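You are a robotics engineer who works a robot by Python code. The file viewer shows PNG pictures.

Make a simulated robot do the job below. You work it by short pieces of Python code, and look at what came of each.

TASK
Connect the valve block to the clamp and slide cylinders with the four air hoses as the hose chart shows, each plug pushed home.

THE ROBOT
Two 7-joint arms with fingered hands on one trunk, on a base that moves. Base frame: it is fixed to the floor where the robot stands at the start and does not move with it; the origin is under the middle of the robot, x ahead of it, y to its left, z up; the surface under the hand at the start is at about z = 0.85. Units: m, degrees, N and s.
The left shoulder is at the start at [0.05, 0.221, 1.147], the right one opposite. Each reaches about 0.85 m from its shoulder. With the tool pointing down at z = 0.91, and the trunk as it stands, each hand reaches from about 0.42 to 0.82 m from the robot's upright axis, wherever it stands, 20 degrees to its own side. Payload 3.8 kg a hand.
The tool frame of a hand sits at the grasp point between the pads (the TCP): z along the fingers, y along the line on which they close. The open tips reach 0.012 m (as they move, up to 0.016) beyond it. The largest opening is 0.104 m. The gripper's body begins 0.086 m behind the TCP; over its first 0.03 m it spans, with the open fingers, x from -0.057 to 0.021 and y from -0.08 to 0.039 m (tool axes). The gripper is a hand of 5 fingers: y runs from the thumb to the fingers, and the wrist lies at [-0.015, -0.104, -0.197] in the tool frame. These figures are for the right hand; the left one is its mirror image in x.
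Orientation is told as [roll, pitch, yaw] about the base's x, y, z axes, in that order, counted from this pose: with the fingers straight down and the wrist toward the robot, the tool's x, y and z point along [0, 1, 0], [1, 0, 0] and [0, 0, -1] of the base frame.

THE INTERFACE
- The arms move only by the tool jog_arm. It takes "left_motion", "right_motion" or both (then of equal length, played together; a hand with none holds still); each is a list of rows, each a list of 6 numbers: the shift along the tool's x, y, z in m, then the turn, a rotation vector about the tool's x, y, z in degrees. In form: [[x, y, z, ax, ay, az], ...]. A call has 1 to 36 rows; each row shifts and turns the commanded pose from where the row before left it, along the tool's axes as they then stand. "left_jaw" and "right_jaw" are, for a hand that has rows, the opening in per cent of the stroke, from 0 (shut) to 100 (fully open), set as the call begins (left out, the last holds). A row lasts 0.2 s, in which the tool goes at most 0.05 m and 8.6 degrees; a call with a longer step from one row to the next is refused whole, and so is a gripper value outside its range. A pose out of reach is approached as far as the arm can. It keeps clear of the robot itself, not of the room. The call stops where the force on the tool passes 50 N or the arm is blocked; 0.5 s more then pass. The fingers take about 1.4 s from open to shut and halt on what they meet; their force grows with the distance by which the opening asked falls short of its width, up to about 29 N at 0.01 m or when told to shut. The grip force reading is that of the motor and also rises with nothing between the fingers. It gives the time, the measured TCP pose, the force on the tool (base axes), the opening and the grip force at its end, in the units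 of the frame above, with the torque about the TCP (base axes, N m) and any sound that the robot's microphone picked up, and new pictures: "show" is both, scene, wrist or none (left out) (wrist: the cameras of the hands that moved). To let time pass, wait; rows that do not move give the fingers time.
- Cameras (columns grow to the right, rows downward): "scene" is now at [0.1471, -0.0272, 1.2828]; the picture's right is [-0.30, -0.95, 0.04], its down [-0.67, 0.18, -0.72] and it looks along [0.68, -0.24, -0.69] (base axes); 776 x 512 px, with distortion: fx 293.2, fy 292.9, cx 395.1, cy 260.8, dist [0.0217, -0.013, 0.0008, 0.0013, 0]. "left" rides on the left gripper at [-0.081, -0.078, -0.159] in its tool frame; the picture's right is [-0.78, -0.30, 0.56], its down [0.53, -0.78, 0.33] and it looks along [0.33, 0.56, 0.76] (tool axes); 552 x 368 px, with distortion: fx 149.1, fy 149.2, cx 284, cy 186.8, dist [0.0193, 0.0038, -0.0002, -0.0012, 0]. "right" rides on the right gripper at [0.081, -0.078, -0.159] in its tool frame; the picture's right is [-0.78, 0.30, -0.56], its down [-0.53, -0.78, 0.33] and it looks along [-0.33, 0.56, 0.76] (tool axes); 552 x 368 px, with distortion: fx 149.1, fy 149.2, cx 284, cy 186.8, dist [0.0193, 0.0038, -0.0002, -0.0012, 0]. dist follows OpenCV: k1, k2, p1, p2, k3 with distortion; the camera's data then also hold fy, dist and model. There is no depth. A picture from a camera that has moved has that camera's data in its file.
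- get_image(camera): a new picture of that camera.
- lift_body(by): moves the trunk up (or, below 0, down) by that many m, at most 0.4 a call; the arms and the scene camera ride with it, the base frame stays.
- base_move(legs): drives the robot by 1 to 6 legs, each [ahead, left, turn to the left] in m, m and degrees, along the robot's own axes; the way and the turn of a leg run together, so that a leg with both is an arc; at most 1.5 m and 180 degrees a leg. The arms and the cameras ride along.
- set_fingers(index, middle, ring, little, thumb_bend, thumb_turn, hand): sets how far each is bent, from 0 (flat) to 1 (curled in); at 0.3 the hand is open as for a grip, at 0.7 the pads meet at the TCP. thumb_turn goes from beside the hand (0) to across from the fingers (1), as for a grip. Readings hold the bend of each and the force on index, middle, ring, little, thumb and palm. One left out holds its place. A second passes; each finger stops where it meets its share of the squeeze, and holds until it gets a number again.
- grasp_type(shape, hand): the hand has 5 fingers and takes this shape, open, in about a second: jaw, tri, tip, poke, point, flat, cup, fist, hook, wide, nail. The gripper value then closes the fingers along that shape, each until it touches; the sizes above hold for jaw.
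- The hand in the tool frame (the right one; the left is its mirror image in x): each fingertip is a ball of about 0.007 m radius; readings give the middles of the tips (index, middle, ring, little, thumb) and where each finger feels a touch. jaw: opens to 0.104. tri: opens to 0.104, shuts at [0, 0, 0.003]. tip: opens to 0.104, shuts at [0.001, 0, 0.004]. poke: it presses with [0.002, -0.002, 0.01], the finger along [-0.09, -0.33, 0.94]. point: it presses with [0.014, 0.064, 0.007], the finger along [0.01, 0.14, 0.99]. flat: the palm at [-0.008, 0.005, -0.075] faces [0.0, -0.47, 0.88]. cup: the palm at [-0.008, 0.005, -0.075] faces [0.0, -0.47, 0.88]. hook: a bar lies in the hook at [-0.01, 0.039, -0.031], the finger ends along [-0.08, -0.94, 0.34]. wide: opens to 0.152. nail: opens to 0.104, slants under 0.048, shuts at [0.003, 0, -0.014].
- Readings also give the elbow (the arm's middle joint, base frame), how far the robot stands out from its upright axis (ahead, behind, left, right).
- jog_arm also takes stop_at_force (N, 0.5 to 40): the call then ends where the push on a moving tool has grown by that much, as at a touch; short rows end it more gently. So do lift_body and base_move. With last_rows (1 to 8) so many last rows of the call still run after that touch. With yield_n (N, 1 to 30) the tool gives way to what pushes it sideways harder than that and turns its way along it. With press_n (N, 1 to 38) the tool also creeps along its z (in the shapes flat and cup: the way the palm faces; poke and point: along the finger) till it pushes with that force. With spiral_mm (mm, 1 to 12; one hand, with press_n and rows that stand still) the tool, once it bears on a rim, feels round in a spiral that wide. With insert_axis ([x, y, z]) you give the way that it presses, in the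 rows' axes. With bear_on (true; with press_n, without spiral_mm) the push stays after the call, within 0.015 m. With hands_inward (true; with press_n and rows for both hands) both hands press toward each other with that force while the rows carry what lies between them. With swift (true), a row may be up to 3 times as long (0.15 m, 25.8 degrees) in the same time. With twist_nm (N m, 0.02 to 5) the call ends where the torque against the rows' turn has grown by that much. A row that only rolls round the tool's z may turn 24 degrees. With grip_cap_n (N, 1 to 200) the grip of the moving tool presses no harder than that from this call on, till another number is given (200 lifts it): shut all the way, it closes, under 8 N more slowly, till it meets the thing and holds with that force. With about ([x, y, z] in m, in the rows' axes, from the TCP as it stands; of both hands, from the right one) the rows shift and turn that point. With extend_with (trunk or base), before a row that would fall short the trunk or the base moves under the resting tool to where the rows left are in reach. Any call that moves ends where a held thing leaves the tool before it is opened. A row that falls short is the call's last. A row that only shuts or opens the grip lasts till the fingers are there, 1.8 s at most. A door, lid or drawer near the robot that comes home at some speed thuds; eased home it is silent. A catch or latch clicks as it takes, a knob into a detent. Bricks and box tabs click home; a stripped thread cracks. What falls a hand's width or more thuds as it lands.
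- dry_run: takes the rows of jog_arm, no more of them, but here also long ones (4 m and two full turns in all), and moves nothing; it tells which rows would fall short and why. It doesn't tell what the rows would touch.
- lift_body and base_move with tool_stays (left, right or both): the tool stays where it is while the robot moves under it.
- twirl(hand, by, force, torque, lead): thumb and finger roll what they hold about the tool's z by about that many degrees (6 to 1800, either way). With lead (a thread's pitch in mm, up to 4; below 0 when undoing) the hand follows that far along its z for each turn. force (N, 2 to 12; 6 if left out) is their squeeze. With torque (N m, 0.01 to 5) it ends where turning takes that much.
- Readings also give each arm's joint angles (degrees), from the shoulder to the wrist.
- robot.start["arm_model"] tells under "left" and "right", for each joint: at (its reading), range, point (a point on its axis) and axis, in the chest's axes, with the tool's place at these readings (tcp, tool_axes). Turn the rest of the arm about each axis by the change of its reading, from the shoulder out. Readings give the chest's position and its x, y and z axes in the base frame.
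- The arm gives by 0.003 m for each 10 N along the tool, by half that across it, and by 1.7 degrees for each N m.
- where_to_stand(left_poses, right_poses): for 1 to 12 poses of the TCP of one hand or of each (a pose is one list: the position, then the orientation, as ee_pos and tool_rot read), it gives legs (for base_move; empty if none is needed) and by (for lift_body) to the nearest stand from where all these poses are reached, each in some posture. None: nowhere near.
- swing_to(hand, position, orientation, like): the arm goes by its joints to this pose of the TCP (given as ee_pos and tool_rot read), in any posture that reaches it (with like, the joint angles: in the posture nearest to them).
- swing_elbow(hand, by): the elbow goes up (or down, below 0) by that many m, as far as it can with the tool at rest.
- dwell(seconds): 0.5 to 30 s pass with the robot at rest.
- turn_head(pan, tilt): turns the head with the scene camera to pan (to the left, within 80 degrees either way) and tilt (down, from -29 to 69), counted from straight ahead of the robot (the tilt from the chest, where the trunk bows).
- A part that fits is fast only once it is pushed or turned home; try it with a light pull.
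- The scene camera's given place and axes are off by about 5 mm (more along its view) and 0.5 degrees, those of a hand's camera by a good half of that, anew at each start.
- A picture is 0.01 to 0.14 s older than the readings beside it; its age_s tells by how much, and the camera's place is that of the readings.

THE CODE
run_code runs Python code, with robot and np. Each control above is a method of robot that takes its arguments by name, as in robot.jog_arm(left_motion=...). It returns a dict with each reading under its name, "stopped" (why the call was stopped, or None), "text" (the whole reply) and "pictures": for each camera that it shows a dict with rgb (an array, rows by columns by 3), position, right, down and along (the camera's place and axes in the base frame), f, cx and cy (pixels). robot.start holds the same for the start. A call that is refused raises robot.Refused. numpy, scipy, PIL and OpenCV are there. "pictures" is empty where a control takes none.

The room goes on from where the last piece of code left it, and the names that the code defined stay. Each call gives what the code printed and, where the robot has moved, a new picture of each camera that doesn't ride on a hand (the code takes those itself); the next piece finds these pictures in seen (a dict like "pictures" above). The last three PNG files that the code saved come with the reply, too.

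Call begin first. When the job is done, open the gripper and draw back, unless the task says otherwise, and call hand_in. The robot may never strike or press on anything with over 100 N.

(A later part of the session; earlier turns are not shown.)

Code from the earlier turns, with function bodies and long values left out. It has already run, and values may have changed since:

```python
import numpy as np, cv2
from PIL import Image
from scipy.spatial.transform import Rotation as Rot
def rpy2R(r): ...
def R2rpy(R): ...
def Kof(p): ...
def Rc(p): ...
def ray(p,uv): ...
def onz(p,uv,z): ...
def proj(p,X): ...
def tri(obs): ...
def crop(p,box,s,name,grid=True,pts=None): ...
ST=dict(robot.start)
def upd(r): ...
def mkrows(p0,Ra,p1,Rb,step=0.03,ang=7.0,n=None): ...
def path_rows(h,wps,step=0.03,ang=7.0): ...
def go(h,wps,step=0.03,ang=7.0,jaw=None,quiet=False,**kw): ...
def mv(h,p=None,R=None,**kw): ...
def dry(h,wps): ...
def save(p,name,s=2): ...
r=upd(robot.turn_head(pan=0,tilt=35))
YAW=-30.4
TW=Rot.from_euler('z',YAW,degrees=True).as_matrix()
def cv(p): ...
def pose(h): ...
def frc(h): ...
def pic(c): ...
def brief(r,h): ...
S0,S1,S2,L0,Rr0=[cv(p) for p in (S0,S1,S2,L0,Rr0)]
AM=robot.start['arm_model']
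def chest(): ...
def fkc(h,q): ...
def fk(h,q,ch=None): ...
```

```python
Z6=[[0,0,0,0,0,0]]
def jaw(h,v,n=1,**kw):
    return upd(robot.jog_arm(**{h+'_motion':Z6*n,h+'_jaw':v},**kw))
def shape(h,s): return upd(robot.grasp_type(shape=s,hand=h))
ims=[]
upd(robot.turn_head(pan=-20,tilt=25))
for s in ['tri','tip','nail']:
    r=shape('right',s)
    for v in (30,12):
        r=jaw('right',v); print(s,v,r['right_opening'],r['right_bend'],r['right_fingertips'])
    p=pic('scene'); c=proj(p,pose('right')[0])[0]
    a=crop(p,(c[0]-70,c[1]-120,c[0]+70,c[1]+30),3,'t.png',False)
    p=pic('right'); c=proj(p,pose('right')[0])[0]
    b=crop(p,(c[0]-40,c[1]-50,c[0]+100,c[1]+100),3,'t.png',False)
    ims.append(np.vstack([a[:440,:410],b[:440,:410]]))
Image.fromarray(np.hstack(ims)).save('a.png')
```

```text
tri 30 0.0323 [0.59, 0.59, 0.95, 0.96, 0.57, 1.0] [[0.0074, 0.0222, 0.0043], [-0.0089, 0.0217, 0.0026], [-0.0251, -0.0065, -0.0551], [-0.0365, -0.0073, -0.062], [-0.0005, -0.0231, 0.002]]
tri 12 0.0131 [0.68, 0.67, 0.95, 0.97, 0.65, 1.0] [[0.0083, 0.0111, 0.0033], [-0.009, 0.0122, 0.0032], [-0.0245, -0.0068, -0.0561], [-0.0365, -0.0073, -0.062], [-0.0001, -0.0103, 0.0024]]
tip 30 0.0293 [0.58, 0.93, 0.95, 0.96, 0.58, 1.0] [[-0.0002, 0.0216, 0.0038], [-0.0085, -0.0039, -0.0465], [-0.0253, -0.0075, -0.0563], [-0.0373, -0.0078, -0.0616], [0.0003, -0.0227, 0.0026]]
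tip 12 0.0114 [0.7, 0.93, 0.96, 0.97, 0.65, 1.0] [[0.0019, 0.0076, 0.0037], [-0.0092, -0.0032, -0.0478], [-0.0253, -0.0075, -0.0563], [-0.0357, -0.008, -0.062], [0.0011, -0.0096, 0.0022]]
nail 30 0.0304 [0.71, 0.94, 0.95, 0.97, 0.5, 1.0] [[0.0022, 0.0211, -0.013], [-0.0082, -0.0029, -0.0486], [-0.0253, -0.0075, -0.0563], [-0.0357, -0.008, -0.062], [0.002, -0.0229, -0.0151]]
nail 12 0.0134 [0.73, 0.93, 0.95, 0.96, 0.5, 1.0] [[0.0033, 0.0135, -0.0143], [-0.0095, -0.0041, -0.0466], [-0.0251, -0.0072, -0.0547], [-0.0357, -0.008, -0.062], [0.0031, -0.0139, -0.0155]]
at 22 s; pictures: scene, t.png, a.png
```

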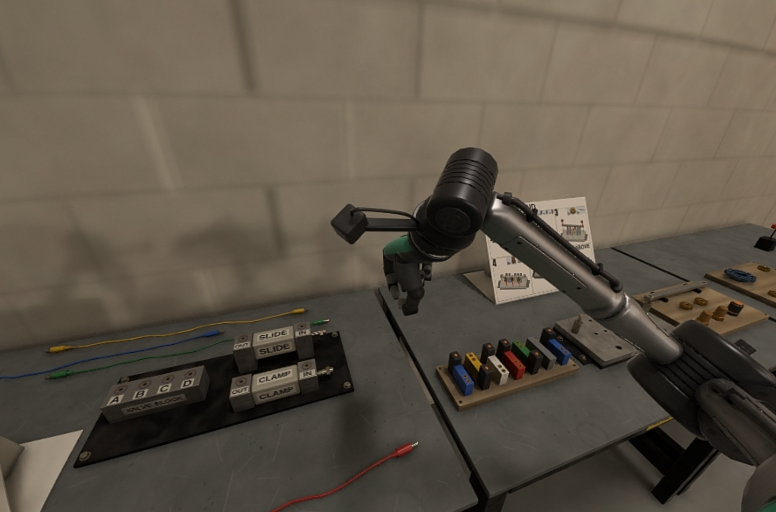

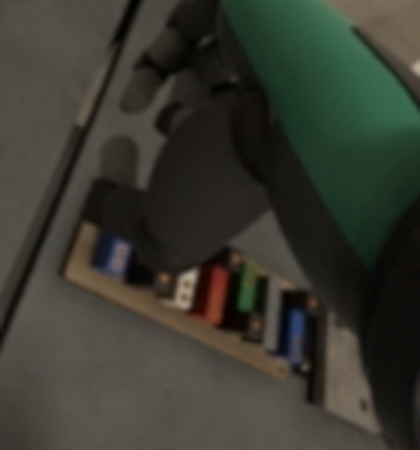

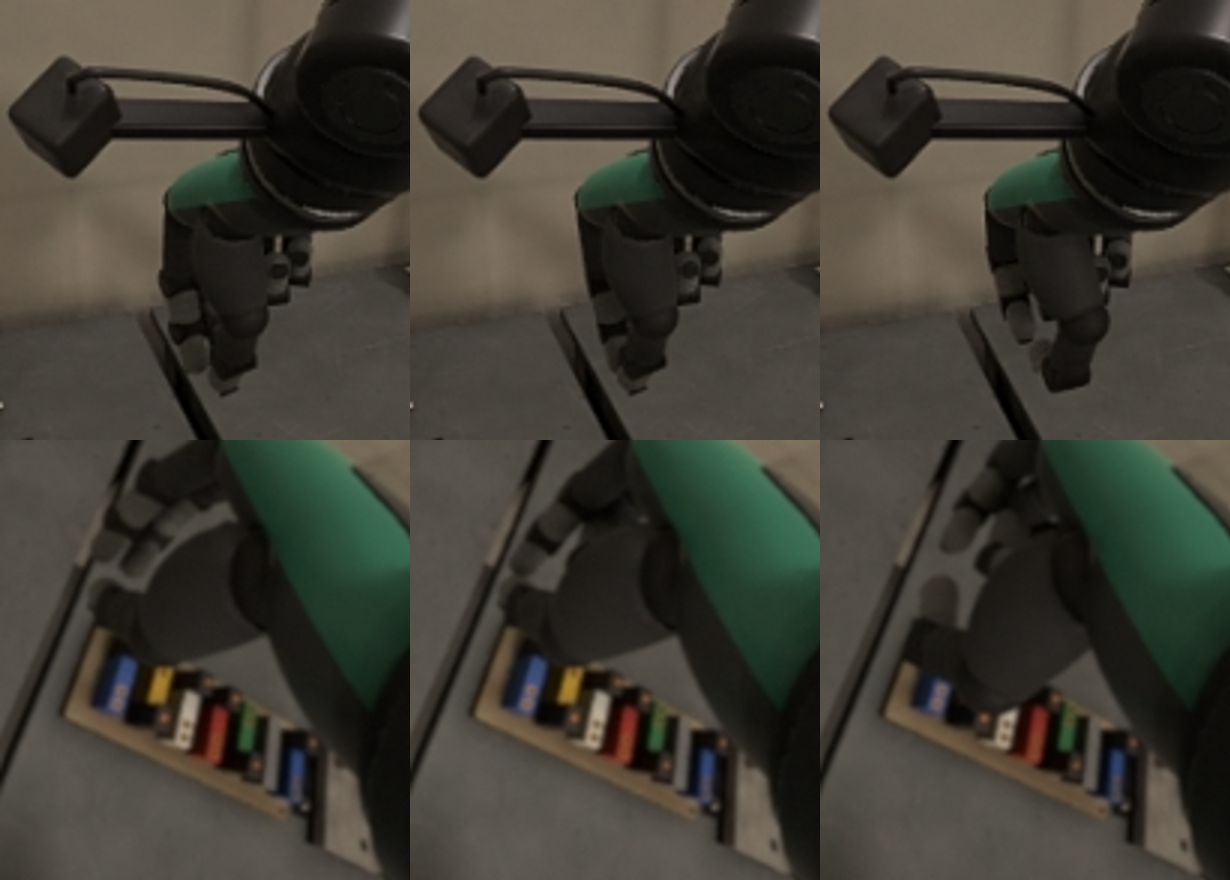

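```python
from scipy.optimize import least_squares
def ik(h,p,R,q0=None,ch=None,w=0.002):
    ch=ch or chest(); q0=np.array(ST[h+'_joint angles'] if q0 is None else q0,float)
    rg=np.array(AM[h]['range']); lo,hi=rg[:,0]+1,rg[:,1]-1
    def f(q):
        pp,RR,_=fk(h,q,ch)
        return np.r_[(pp-p)*100,Rot.from_matrix(RR@R.T).as_rotvec()*20,(q-q0)*w]
    s=least_squares(f,np.clip(q0,lo+.1,hi-.1),bounds=(lo,hi))
    pp,RR,pts=fk(h,s.x,ch)
    return s.x,np.linalg.norm(pp-p),np.degrees(Rot.from_matrix(RR@R.T).magnitude()),pts
shape('right','tip'); jaw('right',35)
upd(robot.turn_head(pan=0,tilt=45))
V=[]
r=mv('right',[0.45,-0.20,0.93],rpy2R([0,0,0])); V.append(pic('right')); save(V[-1],'a.png',2.5)
r=mv('right',[0.62,-0.08,0.98],rpy2R([0,0,0])); V.append(pic('right')); save(V[-1],'b.png',2.5)
```

```text
t=28.6 stop=None right: p=[ 0.4494 -0.2     0.9311] rpy=[ 0.   0.1 -0.3] F=[ 0.2 -0.2  0. ] open=0.036 g=0.1 ff=[0.1, 0.1, 0.0, 0.0, 0.0, 0.1] q=[32.7, 58.4, -42.9, 126.3, 32.8, -76.3, 54.6]
t=30.8 stop=None right: p=[ 0.6191 -0.0793  0.9809] rpy=[-0.1  0.1  0.3] F=[-0.1  0.2 -0.1] open=0.036 g=0.1 ff=[0.1, 0.0, 0.1, 0.0, 0.0, 0.1] q=[60.9, 20.5, -51.3, 82.3, 29.1, -80.8, 42.9]
at 31 s; pictures: scene, a.png, b.png
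```

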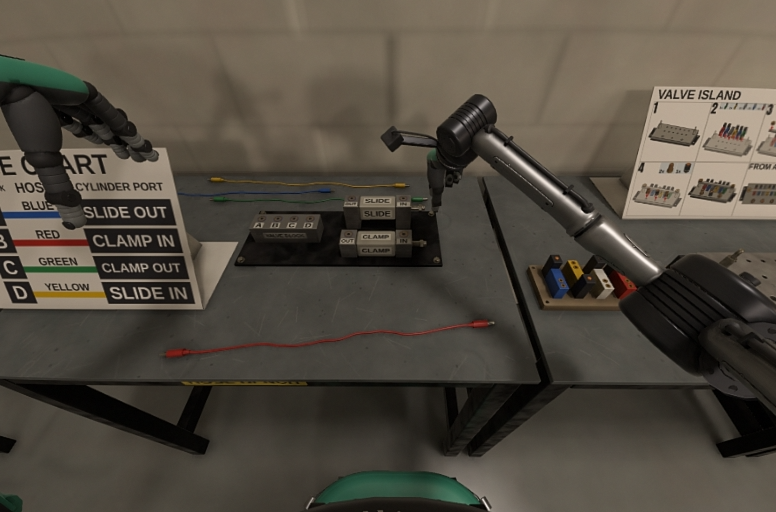

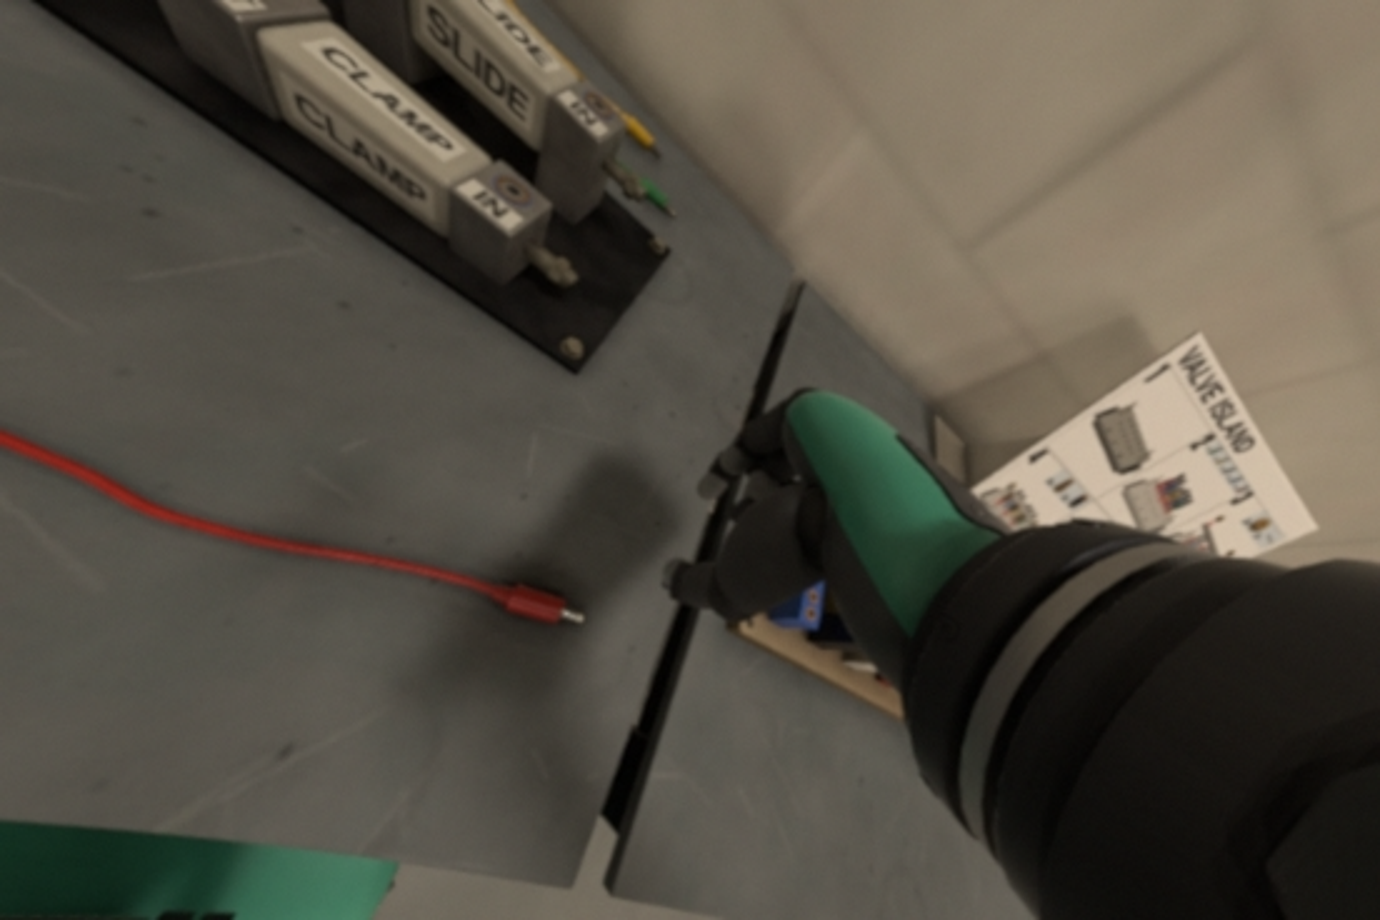

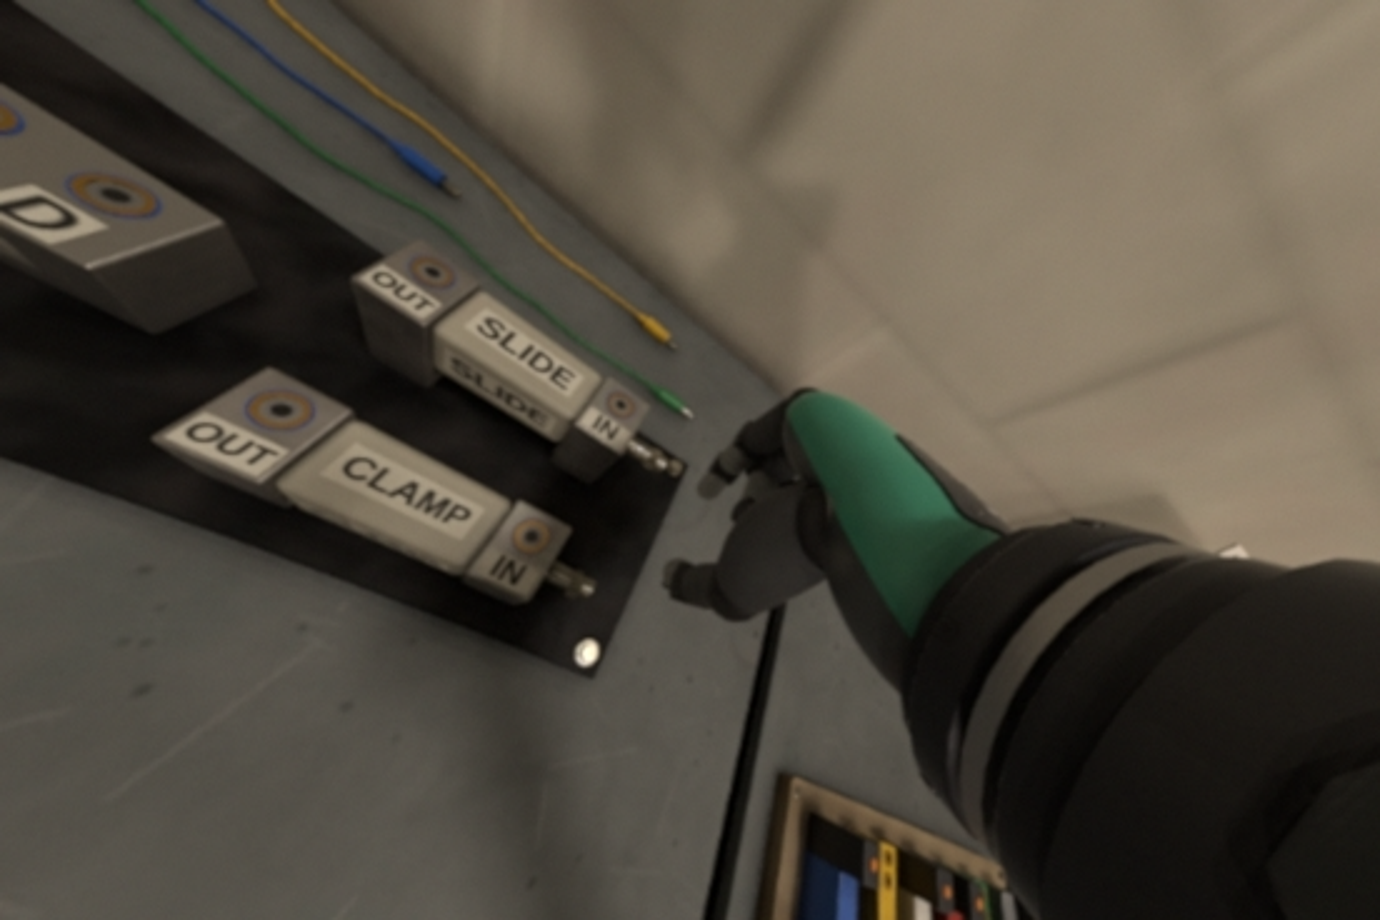

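```python
def snap(c):
    r=robot.get_image(camera=c); p=cv(r['pictures'][c]); p['cam']=c
    if c!='scene': p['tp'],p['tR']=pose(c)
    return p
def hold(h,n=2): return upd(robot.jog_arm(**{h+'_motion':Z6*n}))
V=[]
for pp,rr in [([0.62,-0.08,0.98],[0,0,0]),([0.70,0.03,0.99],[0,0,0]),([0.70,0.16,0.98],[0,0,0]),([0.66,0.22,0.98],[30,0,20]),([0.64,0.08,0.98],[40,0,40]),([0.62,0.0,0.99],[20,-20,60]),([0.66,-0.06,0.99],[-25,0,0])]:
    print(dry('right',[(pp,rpy2R(rr))])[:200])
    r=mv('right',pp,rpy2R(rr)); hold('right'); V.append(snap('right'))
def sheet(ps,name,s=1.2,cols=3):
    ims=[cv2.resize(p['rgb'],None,fx=s,fy=s,interpolation=cv2.INTER_CUBIC) for p in ps]
    while len(ims)%cols: ims.append(ims[0]*0)
    Image.fromarray(np.vstack([np.hstack(ims[i:i+cols]) for i in range(0,len(ims),cols)])).save(name)
sheet(V,'a.png',1.0)
```

```text
every row is in reach
right fingertips at the last pose, as now bent (base frame): [[0.516, -0.396, 0.975], [0.486, -0.389, 1.025], [0.475, -0.401, 1.033], [0.469, -0.41, 1.04], [0.472, -0.37, 0.975]]
t=31.4 stop=None right: p=[ 0.6198 -0.0817  0.9786] rpy=[0.  0.1 0.3] F=[ 0.1  1.2 -0.4] open=0.036 g=0.0 ff=[0.0, 0.0, 0.1, 0.1, 0.0, 0.1] q=[60.8, 20.5, -51.3, 82.0, 29.0, -80.4, 42.7]
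every row is in reach
right fingertips at the last pose, as now bent (base frame): [[0.642, -0.341, 0.987], [0.612, -0.334, 1.038], [0.601, -0.346, 1.046], [0.595, -0.355, 1.053], [0.598, -0.315, 0.98
t=33.4 stop=None right: p=[0.702  0.0301 0.9912] rpy=[ 0.1 -0.1 -0.3] F=[-0.  -0.1  0.6] open=0.036 g=0.0 ff=[0.1, 0.0, 0.1, 0.0, 0.0, 0.0] q=[82.1, -11.1, -60.4, 25.4, 34.8, -61.9, 37.9]
right hand would fall short: row 1, 2 (row 1: the arm is stretched; short by 0.051 m and 0.0 degrees; no clear posture reaches the last pose from here; it does with the base 0.1 m ahead and 0.0 to the
t=34.9 stop=None right: p=[0.7007 0.0468 0.9899] rpy=[ 0.1 -0.2 -0.3] F=[ 0.4 -0.3 -0.1] open=0.036 g=0.1 ff=[0.0, 0.0, 0.1, 0.0, 0.1, 0.0] q=[84.8, -17.1, -60.6, 15.8, 35.9, -58.6, 36.6]
   >> right hand out of reach, approached as far as the arm can: row 1 (row 1: the arm is stretched; short by 0.01 m and 0.0 degrees)
right hand would fall short: row 1, 2 (row 1: the arm is stretched; short by 0.04 m and 8.0 degrees; the last pose is in reach with the trunk moved by -0.1 m; with extend_with the robot looks for a pl
t=36.8 stop=None right: p=[0.6851 0.1051 0.9862] rpy=[10.1  0.9  6.3] F=[-0.  -0.1 -0.2] open=0.036 g=0.1 ff=[0.1, 0.0, 0.0, 0.1, 0.0, 0.0] q=[85.2, -21.1, -55.9, 10.1, 45.0, -51.6, 28.8]
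   >> right hand out of reach, approached as far as the arm can: row 3 (row 3: the arm is stretched; short by 0.03 m and 6.0 degrees)
right hand would fall short: row 3 (row 3: the arm is stretched; short by 0.016 m and 14.0 degrees; the last pose is in reach with the trunk moved by -0.05 m; with extend_with the robot looks for a pl
t=39.1 stop=None right: p=[0.6509 0.0869 0.9799] rpy=[30.9  2.1 30. ] F=[-0.2 -0.1  0. ] open=0.036 g=0.0 ff=[0.0, 0.1, 0.1, 0.0, 0.0, 0.1] q=[82.5, -11.7, -48.2, 8.8, 83.0, -57.8, -13.7]
   >> right hand out of reach, approached as far as the arm can: row 6 (row 6: the arm is stretched; short by 0.006 m and 6.0 degrees)
every row is in reach
right fingertips at the last pose, as now bent (base frame): [[0.556, -0.301, 0.995], [0.532, -0.345, 1.027], [0.537, -0.362, 1.028], [0.542, -0.374, 1.03], [0.514, -0.325, 0.978
t=41.4 stop=None right: p=[ 0.6222 -0.0009  0.9909] rpy=[ 20.1 -20.3  59.9] F=[ 0.8 -0.6 -0.4] open=0.036 g=0.1 ff=[0.1, 0.0, 0.0, 0.0, 0.0, 0.0] q=[65.7, 11.9, -41.9, 44.6, 96.6, -67.5, -47.8]
every row is in reach
right fingertips at the last pose, as now bent (base frame): [[0.559, -0.399, 0.985], [0.54, -0.373, 1.036], [0.532, -0.381, 1.05], [0.528, -0.386, 1.061], [0.515, -0.373, 0.986]
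t=44.9 stop=None right: p=[ 0.6587 -0.0612  0.9907] rpy=[-25.2   0.1  -0. ] F=[-0.3 -0.3 -0.9] open=0.036 g=0.0 ff=[0.0, 0.0, 0.0, 0.0, 0.0, 0.0] q=[79.4, 3.9, -74.4, 54.4, 27.4, -83.6, 40.4]
at 45 s; pictures: scene, a.png
```

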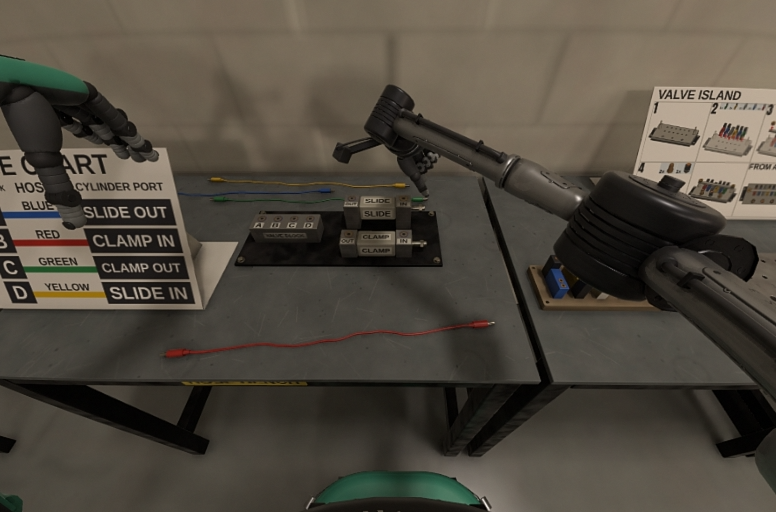

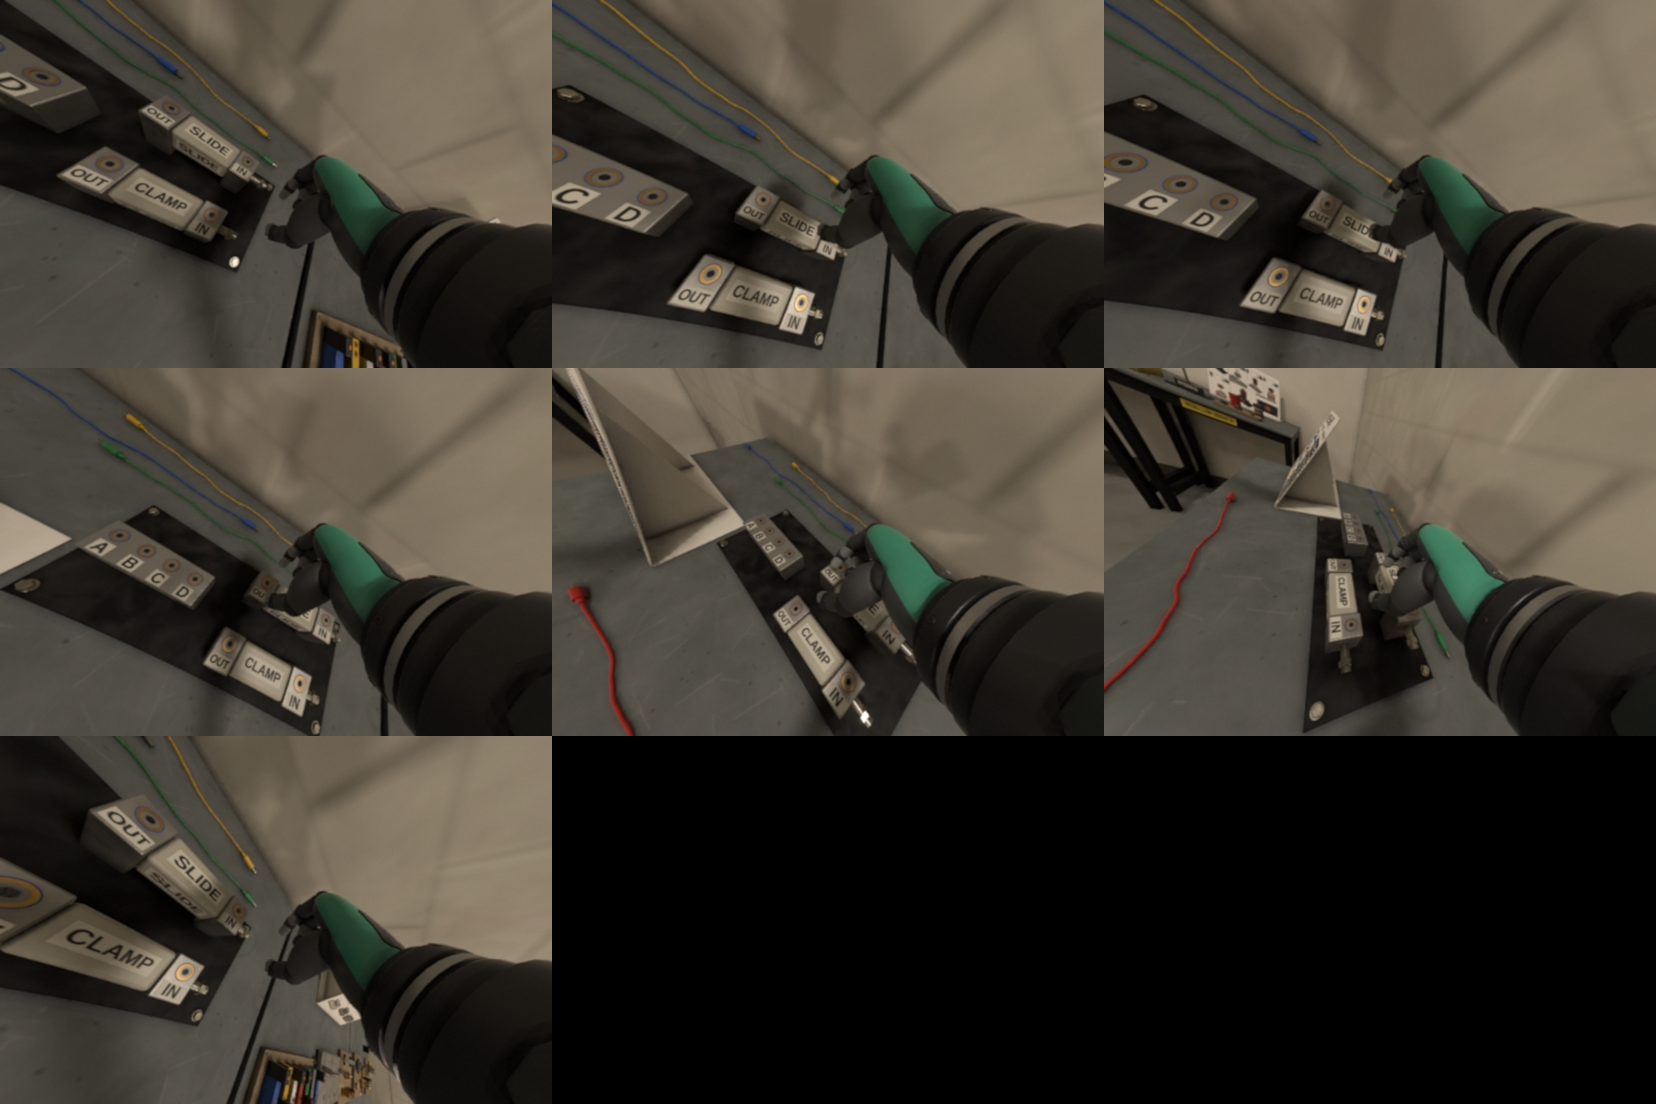

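```python
SC=[S0,S1,S2,snap('scene')]
for s in SC: s['cam']='scene'
P={}
P['A']=tri([(S2,(263.2,277.3)),(V[3],(119,167))])[0]
P['B']=tri([(S2,(279,277.3)),(V[3],(146,183)),(V[2],(20,163))])[0]
P['C']=tri([(S2,(295,277.3)),(V[3],(171,198)),(V[2],(75,184))])[0]
P['D']=tri([(S2,(311,277.3)),(V[3],(195,211)),(V[2],(120,202))])[0]
P['SO']=tri([(S2,(352.3,257.6)),(V[0],(172,108)),(V[2],(220,203))])[0]
P['SI']=tri([(S2,(402.5,257.6)),(V[0],(248,161.5)),(V[6],(239,175))])[0]
P['CO']=tri([(S2,(348.2,293)),(V[0],(112,164)),(V[2],(174,276))])[0]
P['CI']=tri([(S2,(403,293.2)),(V[0],(212,215)),(V[2],(261,304))])[0]
for k in P: print(k,P[k])
def rect(p,c,half=0.02,res=0.0004,e1=(0,-1,0),e2=(-1,0,0)):
    n=int(round(half/res)); g=np.arange(-n,n+1)*res
    X=np.array(c)+g[None,:,None]*np.array(e1)+g[:,None,None]*np.array(e2)
    uv=proj(p,X.reshape(-1,3)).reshape(2*n+1,2*n+1,2).astype(np.float32)
    return cv2.remap(p['rgb'],uv[...,0],uv[...,1],cv2.INTER_CUBIC)
def findport(p,c,srch=0.006):
    res=0.0004; im=rect(p,c,0.0104+srch,res).astype(np.float32)
    n=26;g=np.arange(-n,n+1)*res;rr=np.hypot(*np.meshgrid(g,g))
    T=np.where(rr<0.0032,0.15,1.0).astype(np.float32); T=cv2.GaussianBlur(T,(0,0),3)
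    m=(rr<0.0075).astype(np.float32)
    s=cv2.matchTemplate(im[...,0].copy(),T,cv2.TM_CCOEFF_NORMED,mask=m); s=np.nan_to_num(s)
    j,i=np.unravel_index(s.argmax(),s.shape); k=(s.shape[0]-1)/2
    X=np.array(c)+np.array([-(j-k)*res,-(i-k)*res,0])
    return proj(p,X)[0],s.max(),X
def portsheet(views,name):
    rows=[];obs=[]
    for vi,p in enumerate(views):
        row=[]
        for k in P:
            uv=proj(p,P[k])[0]; H,W=p['rgb'].shape[:2]
            im=rect(p,P[k])
            if 6<uv[0]<W-6 and 6<uv[1]<H-6:
                uv,sc,X=findport(p,P[k]); d=(X-P[k])/0.0004
                cv2.drawMarker(im,(int(50-d[1]),int(50-d[0])),(0,255,255) if sc>0.85 else (255,0,0),cv2.MARKER_CROSS,6,1)
                cv2.putText(im,f'{vi}{k} {sc:.2f}',(2,10),0,0.35,(255,255,0),1)
                if sc>0.85: obs.append((p,k,uv,vi))
            row.append(im)
        rows.append(np.hstack(row))
    Image.fromarray(np.vstack(rows)).save(name); return obs
OBS=portsheet(V+SC,'a.png')
```

```text
A [0.6522 0.3202 0.9018]
B [0.6518 0.282  0.9016]
C [0.6514 0.244  0.9016]
D [0.6522 0.206  0.9003]
SO [0.6994 0.1106 0.9236]
SI [ 0.6988 -0.0168  0.9235]
CO [0.6023 0.1101 0.8963]
CI [ 0.6013 -0.0164  0.8956]
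at 45 s; pictures: a.png
```

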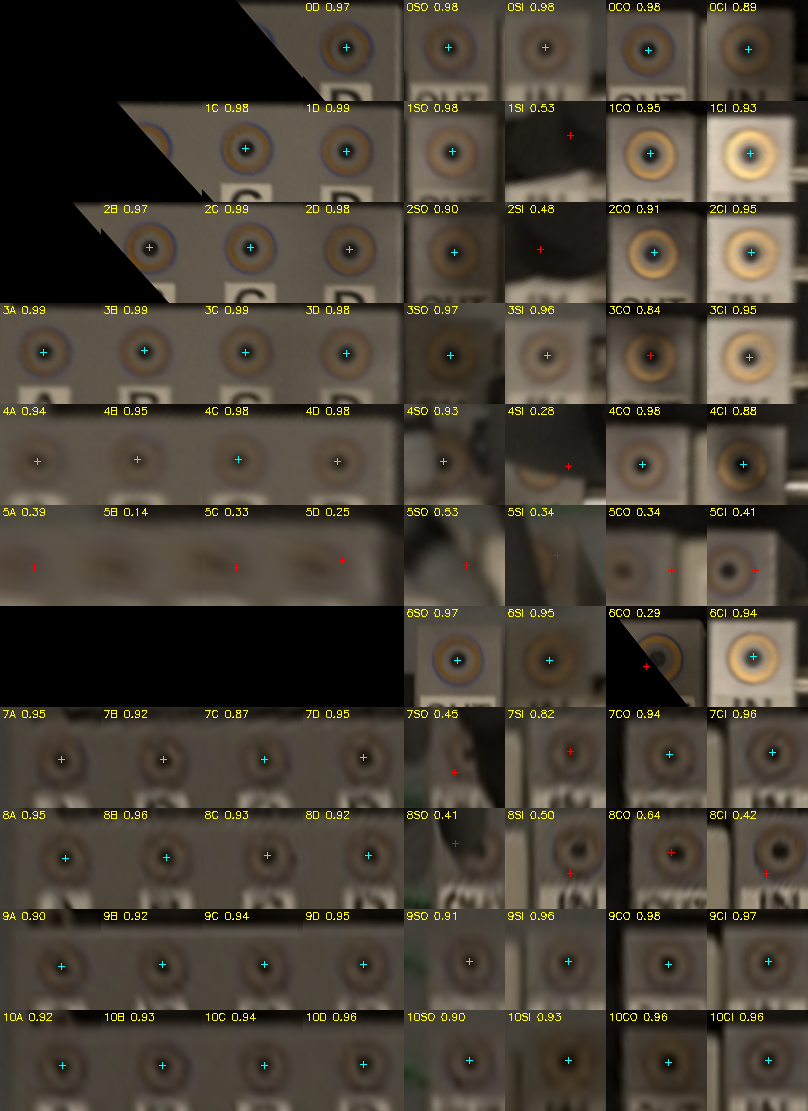

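```python
CAL={c:np.zeros(6) for c in('scene','left','right')}
def corr(p,cal=None):
    if 'raw' in p: p=p['raw']
    c=(cal or CAL)[p['cam']]; q=dict(p); M=Rc(p)
    q['position']=np.array(p['position'])+M.T@c[:3]
    M2=Rot.from_rotvec(c[3:]).as_matrix()@M
    q['right'],q['down'],q['along']=M2; q['raw']=p
    return q
def ba(obs):
    keys=list(P); cams=list(CAL)
    def un(x):
        return {k:x[3*i:3*i+3] for i,k in enumerate(keys)},{c:x[24+6*i:30+6*i] for i,c in enumerate(cams)}
    def f(x):
        PP,cal=un(x); r=[]
        for p,k,uv,vi in obs: r+=list((proj(corr(p,cal),PP[k])[0]-uv)/0.35)
        for c in cams:
            s=1 if c=='scene' else .6
            r+=list(cal[c][:3]/(0.005*s))+list(cal[c][3:]/(np.radians(.5)*s))
        r+=[(PP[a][2]-PP[b][2])/0.0002 for a,b in(('A','B'),('B','C'),('C','D'),('SO','SI'),('CO','CI'))]
        return np.array(r)
    x0=np.r_[np.concatenate([P[k] for k in keys]),np.concatenate([CAL[c] for c in cams])]
    s=least_squares(f,x0,loss='soft_l1',x_scale=0.001); PP,cal=un(s.x)
    P.update(PP);CAL.update(cal)
    res=f(s.x)[:2*len(obs)].reshape(-1,2)*0.35
    for vi in sorted(set(o[3] for o in obs)):
        print(vi,np.round(np.array([res[i] for i,o in enumerate(obs) if o[3]==vi]).mean(0),2),np.round(np.abs(np.array([res[i] for i,o in enumerate(obs) if o[3]==vi])).max(),2))
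    for k in P: print(k,P[k])
    for c in CAL: print(c,CAL[c][:3],np.degrees(CAL[c][3:]))
ba([o for o in OBS if not(o[3]==4 and o[1]=='SO')])
OBS=portsheet([corr(p) for p in V+SC],'a.png')
ba([o for o in OBS if not(o[3] in(4,5) and o[1] in('SO','SI')) and not (o[3]==5 and o[1] in 'ABCD')])
```

```text
0 [-0.    0.21] 0.41
1 [0.8  0.03] 1.64
2 [-0.67  0.09] 1.18
3 [ 0.08 -0.07] 0.31
4 [-0.02 -0.11] 0.3
6 [ 0.05 -0.13] 0.23
7 [ 0.04 -0.01] 0.25
8 [0.02 0.06] 0.22
9 [0.02 0.05] 0.31
10 [-0.04 -0.07] 0.27
A [0.6475 0.3158 0.9029]
B [0.6476 0.2773 0.9029]
C [0.647  0.24   0.9029]
D [0.6467 0.2021 0.903 ]
SO [0.6922 0.1055 0.9277]
SI [ 0.6919 -0.0186  0.9277]
CO [0.5959 0.1063 0.9009]
CI [ 0.5949 -0.0182  0.9009]
scene [-0.0016  0.0009  0.0033] [-0.051   0.0701 -0.0118]
left [ 0.  0. -0.] [ 0. -0. -0.]
right [ 0.0031  0.0064 -0.0035] [ 0.0267 -0.202   0.0895]
0 [0.02 0.18] 0.4
1 [0.92 0.05] 2.04
2 [-0.73  0.17] 1.31
3 [ 0.04 -0.05] 0.32
4 [-0.06 -0.33] 0.45
5 [-0.23  0.62] 0.71
6 [ 0.13 -0.28] 0.57
7 [ 0.01 -0.06] 0.2
8 [0.07 0.04] 0.42
9 [-0.01  0.07] 0.26
10 [-0.03 -0.05] 0.23
A [0.647  0.3167 0.9035]
B [0.6469 0.2783 0.9035]
C [0.6466 0.2409 0.9036]
D [0.6461 0.2032 0.9036]
SO [0.6918 0.1062 0.9285]
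SI [ 0.6912 -0.0175  0.9285]
CO [0.5954 0.1073 0.902 ]
CI [ 0.5945 -0.0171  0.902 ]
scene [-0.0002 -0.      0.0045] [-0.0172  0.2885  0.0505]
left [ 0. -0. -0.] [ 0.  0. -0.]
right [ 0.0028  0.0062 -0.0041] [ 0.0057 -0.1294  0.0862]
at 45 s; pictures: a.png
```

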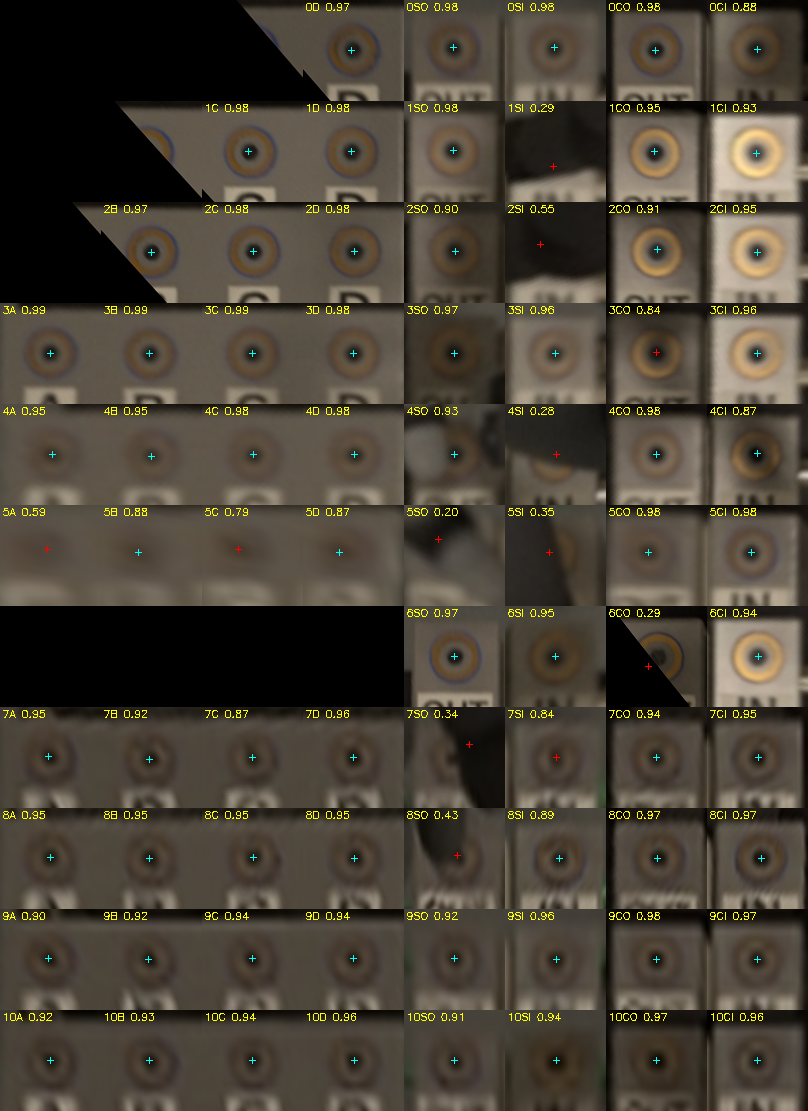

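```python
r=mv('right',[0.45,-0.15,1.05],rpy2R([0,0,20]))
print(dry('left',[([0.33,0.36,1.08],rpy2R([-30,0,-70]))]))
r=mv('left',[0.33,0.36,1.08],rpy2R([-30,0,-70]))
p=snap('left'); save(p,'a.png',2.5)
s=SC[3]
for uv in [(205,452),(450,455),(475,455),(390,472),(310,497),(485,497)]: print(uv,onz(s,uv,0.0),onz(s,uv,0.3))
```

```text
t=47.6 stop=None right: p=[ 0.4504 -0.1486  1.0473] rpy=[-0.1  0.  20.2] F=[ 0.5 -0.1 -0.3] open=0.036 g=0.0 ff=[0.1, 0.1, 0.0, 0.2, 0.0, 0.0] q=[62.4, 60.0, -53.6, 127.2, 59.1, -77.3, 40.2]
every row is in reach
left fingertips at the last pose, as now bent (base frame): [[0.449, 0.087, 1.081], [0.462, 0.083, 1.072], [0.479, 0.079, 1.067], [0.501, 0.078, 1.076], [0.475, 0.201, 1.079]]
t=50.7 stop=None left: p=[0.3302 0.3591 1.0803] rpy=[-30.    0.1 -69.8] F=[-1.  -0.6 -0.3] open=0.1038 g=0.0 ff=[0.0, 0.0, 0.0, 0.1, 0.1, 0.0] q=[19.0, 76.6, -2.6, 96.0, 125.9, -104.4, -40.2]
(205, 452) [0.3144 0.7421 0.    ] [0.2694 0.5784 0.3   ]
(450, 455) [ 0.3008 -0.2135  0.    ] [ 0.2588 -0.1664  0.3   ]
(475, 455) [ 0.3009 -0.3104  0.    ] [ 0.2588 -0.2419  0.3   ]
(390, 472) [0.2477 0.019  0.    ] [0.2174 0.0147 0.3   ]
(310, 497) [0.1758 0.3062 0.    ] [0.1614 0.2386 0.3   ]
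(485, 497) [ 0.1744 -0.3226  0.    ] [ 0.1603 -0.2514  0.3   ]
at 51 s; pictures: scene, a.png
```

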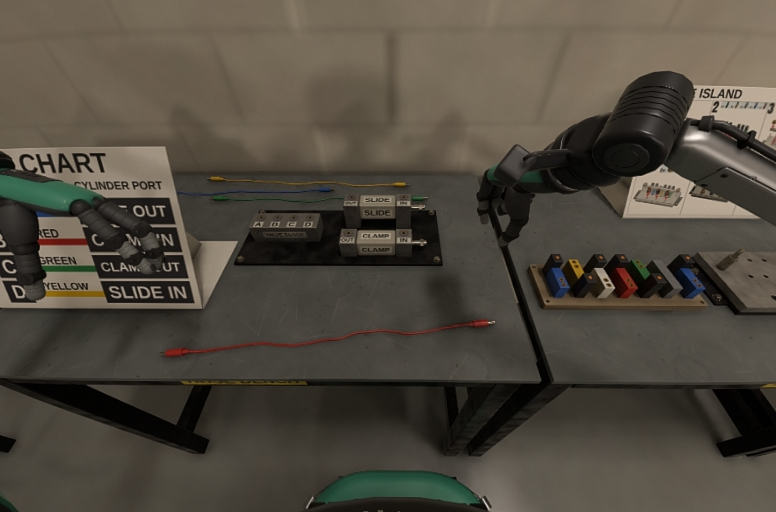

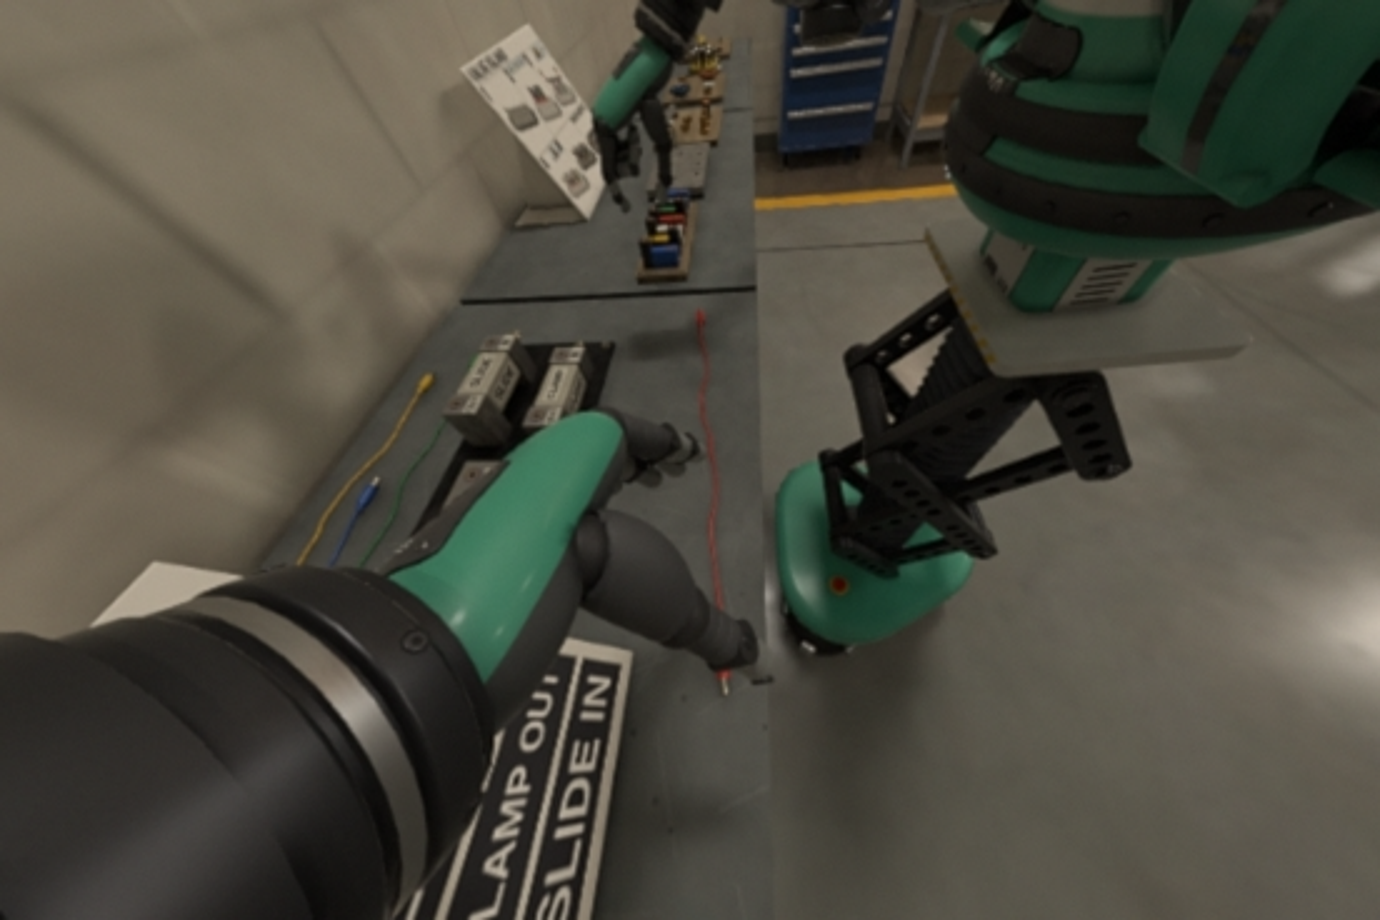

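```python
r=mv('left',[0.33,0.40,1.12],rpy2R([0,0,-30]))
def csnap(c): return corr(snap(c))
W=[]
for pp,rr in [([0.43,-0.20,0.92],[0,0,10]),([0.43,-0.24,0.93],[-35,0,10])]:
    print(dry('right',[(pp,rpy2R(rr))])[:100])
    mv('right',pp,rpy2R(rr)); hold('right'); W.append(csnap('right'))
W.append(csnap('scene'))
c0=np.array([0.391,-0.1645,0.856])
def rectsheet(ps,c,name,half=0.04,res=0.0002,mark=None):
    ims=[]
    for p in ps:
        im=rect(p,c,half,res); n=im.shape[0]//2
        for k in range(-int(half*100),int(half*100)+1):
            d=int(round(k*0.01/res)); cv2.line(im,(n+d,0),(n+d,10 if k else 20),(255,255,0),1); cv2.line(im,(0,n+d),(10 if k else 20,n+d),(255,255,0),1)
        cv2.drawMarker(im,(n,n),(0,255,255),cv2.MARKER_CROSS,8,1)
        ims.append(im)
    Image.fromarray(np.hstack(ims)).save(name)
rectsheet(W,c0,'a.png'); save(W[1],'b.png',2)
```

```text
t=52.8 stop=None left: p=[0.3297 0.3992 1.1209] rpy=[ -0.2  -0.2 -29.6] F=[-0.3  0.1 -0.4] open=0.1038 g=0.1 ff=[0.0, 0.0, 0.0, 0.0, 0.0, 0.1] q=[-10.6, 56.2, 53.5, 125.4, 89.7, -100.4, -13.7]
every row is in reach
right fingertips at the last pose, as now bent (base frame): [[0.294, -0.397, 
t=54.2 stop=None right: p=[ 0.4301 -0.1983  0.9202] rpy=[ 0.3  0.1 10.4] F=[ 0.1 -0.6  0.4] open=0.036 g=0.2 ff=[0.0, 0.0, 0.1, 0.0, 0.0, 0.0] q=[46.1, 69.8, -60.7, 129.0, 39.7, -62.1, 53.1]
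every row is in reach
right fingertips at the last pose, as now bent (base frame): [[0.272, -0.437, 
t=57.3 stop=None right: p=[ 0.4309 -0.24    0.9311] rpy=[-35.2  -0.4   9.9] F=[-0.1  0.8 -0.2] open=0.036 g=0.0 ff=[0.0, 0.0, 0.1, 0.1, 0.0, 0.0] q=[51.8, 58.1, -72.4, 130.1, 12.4, -94.0, 45.2]
at 58 s; pictures: scene, a.png, b.png
```

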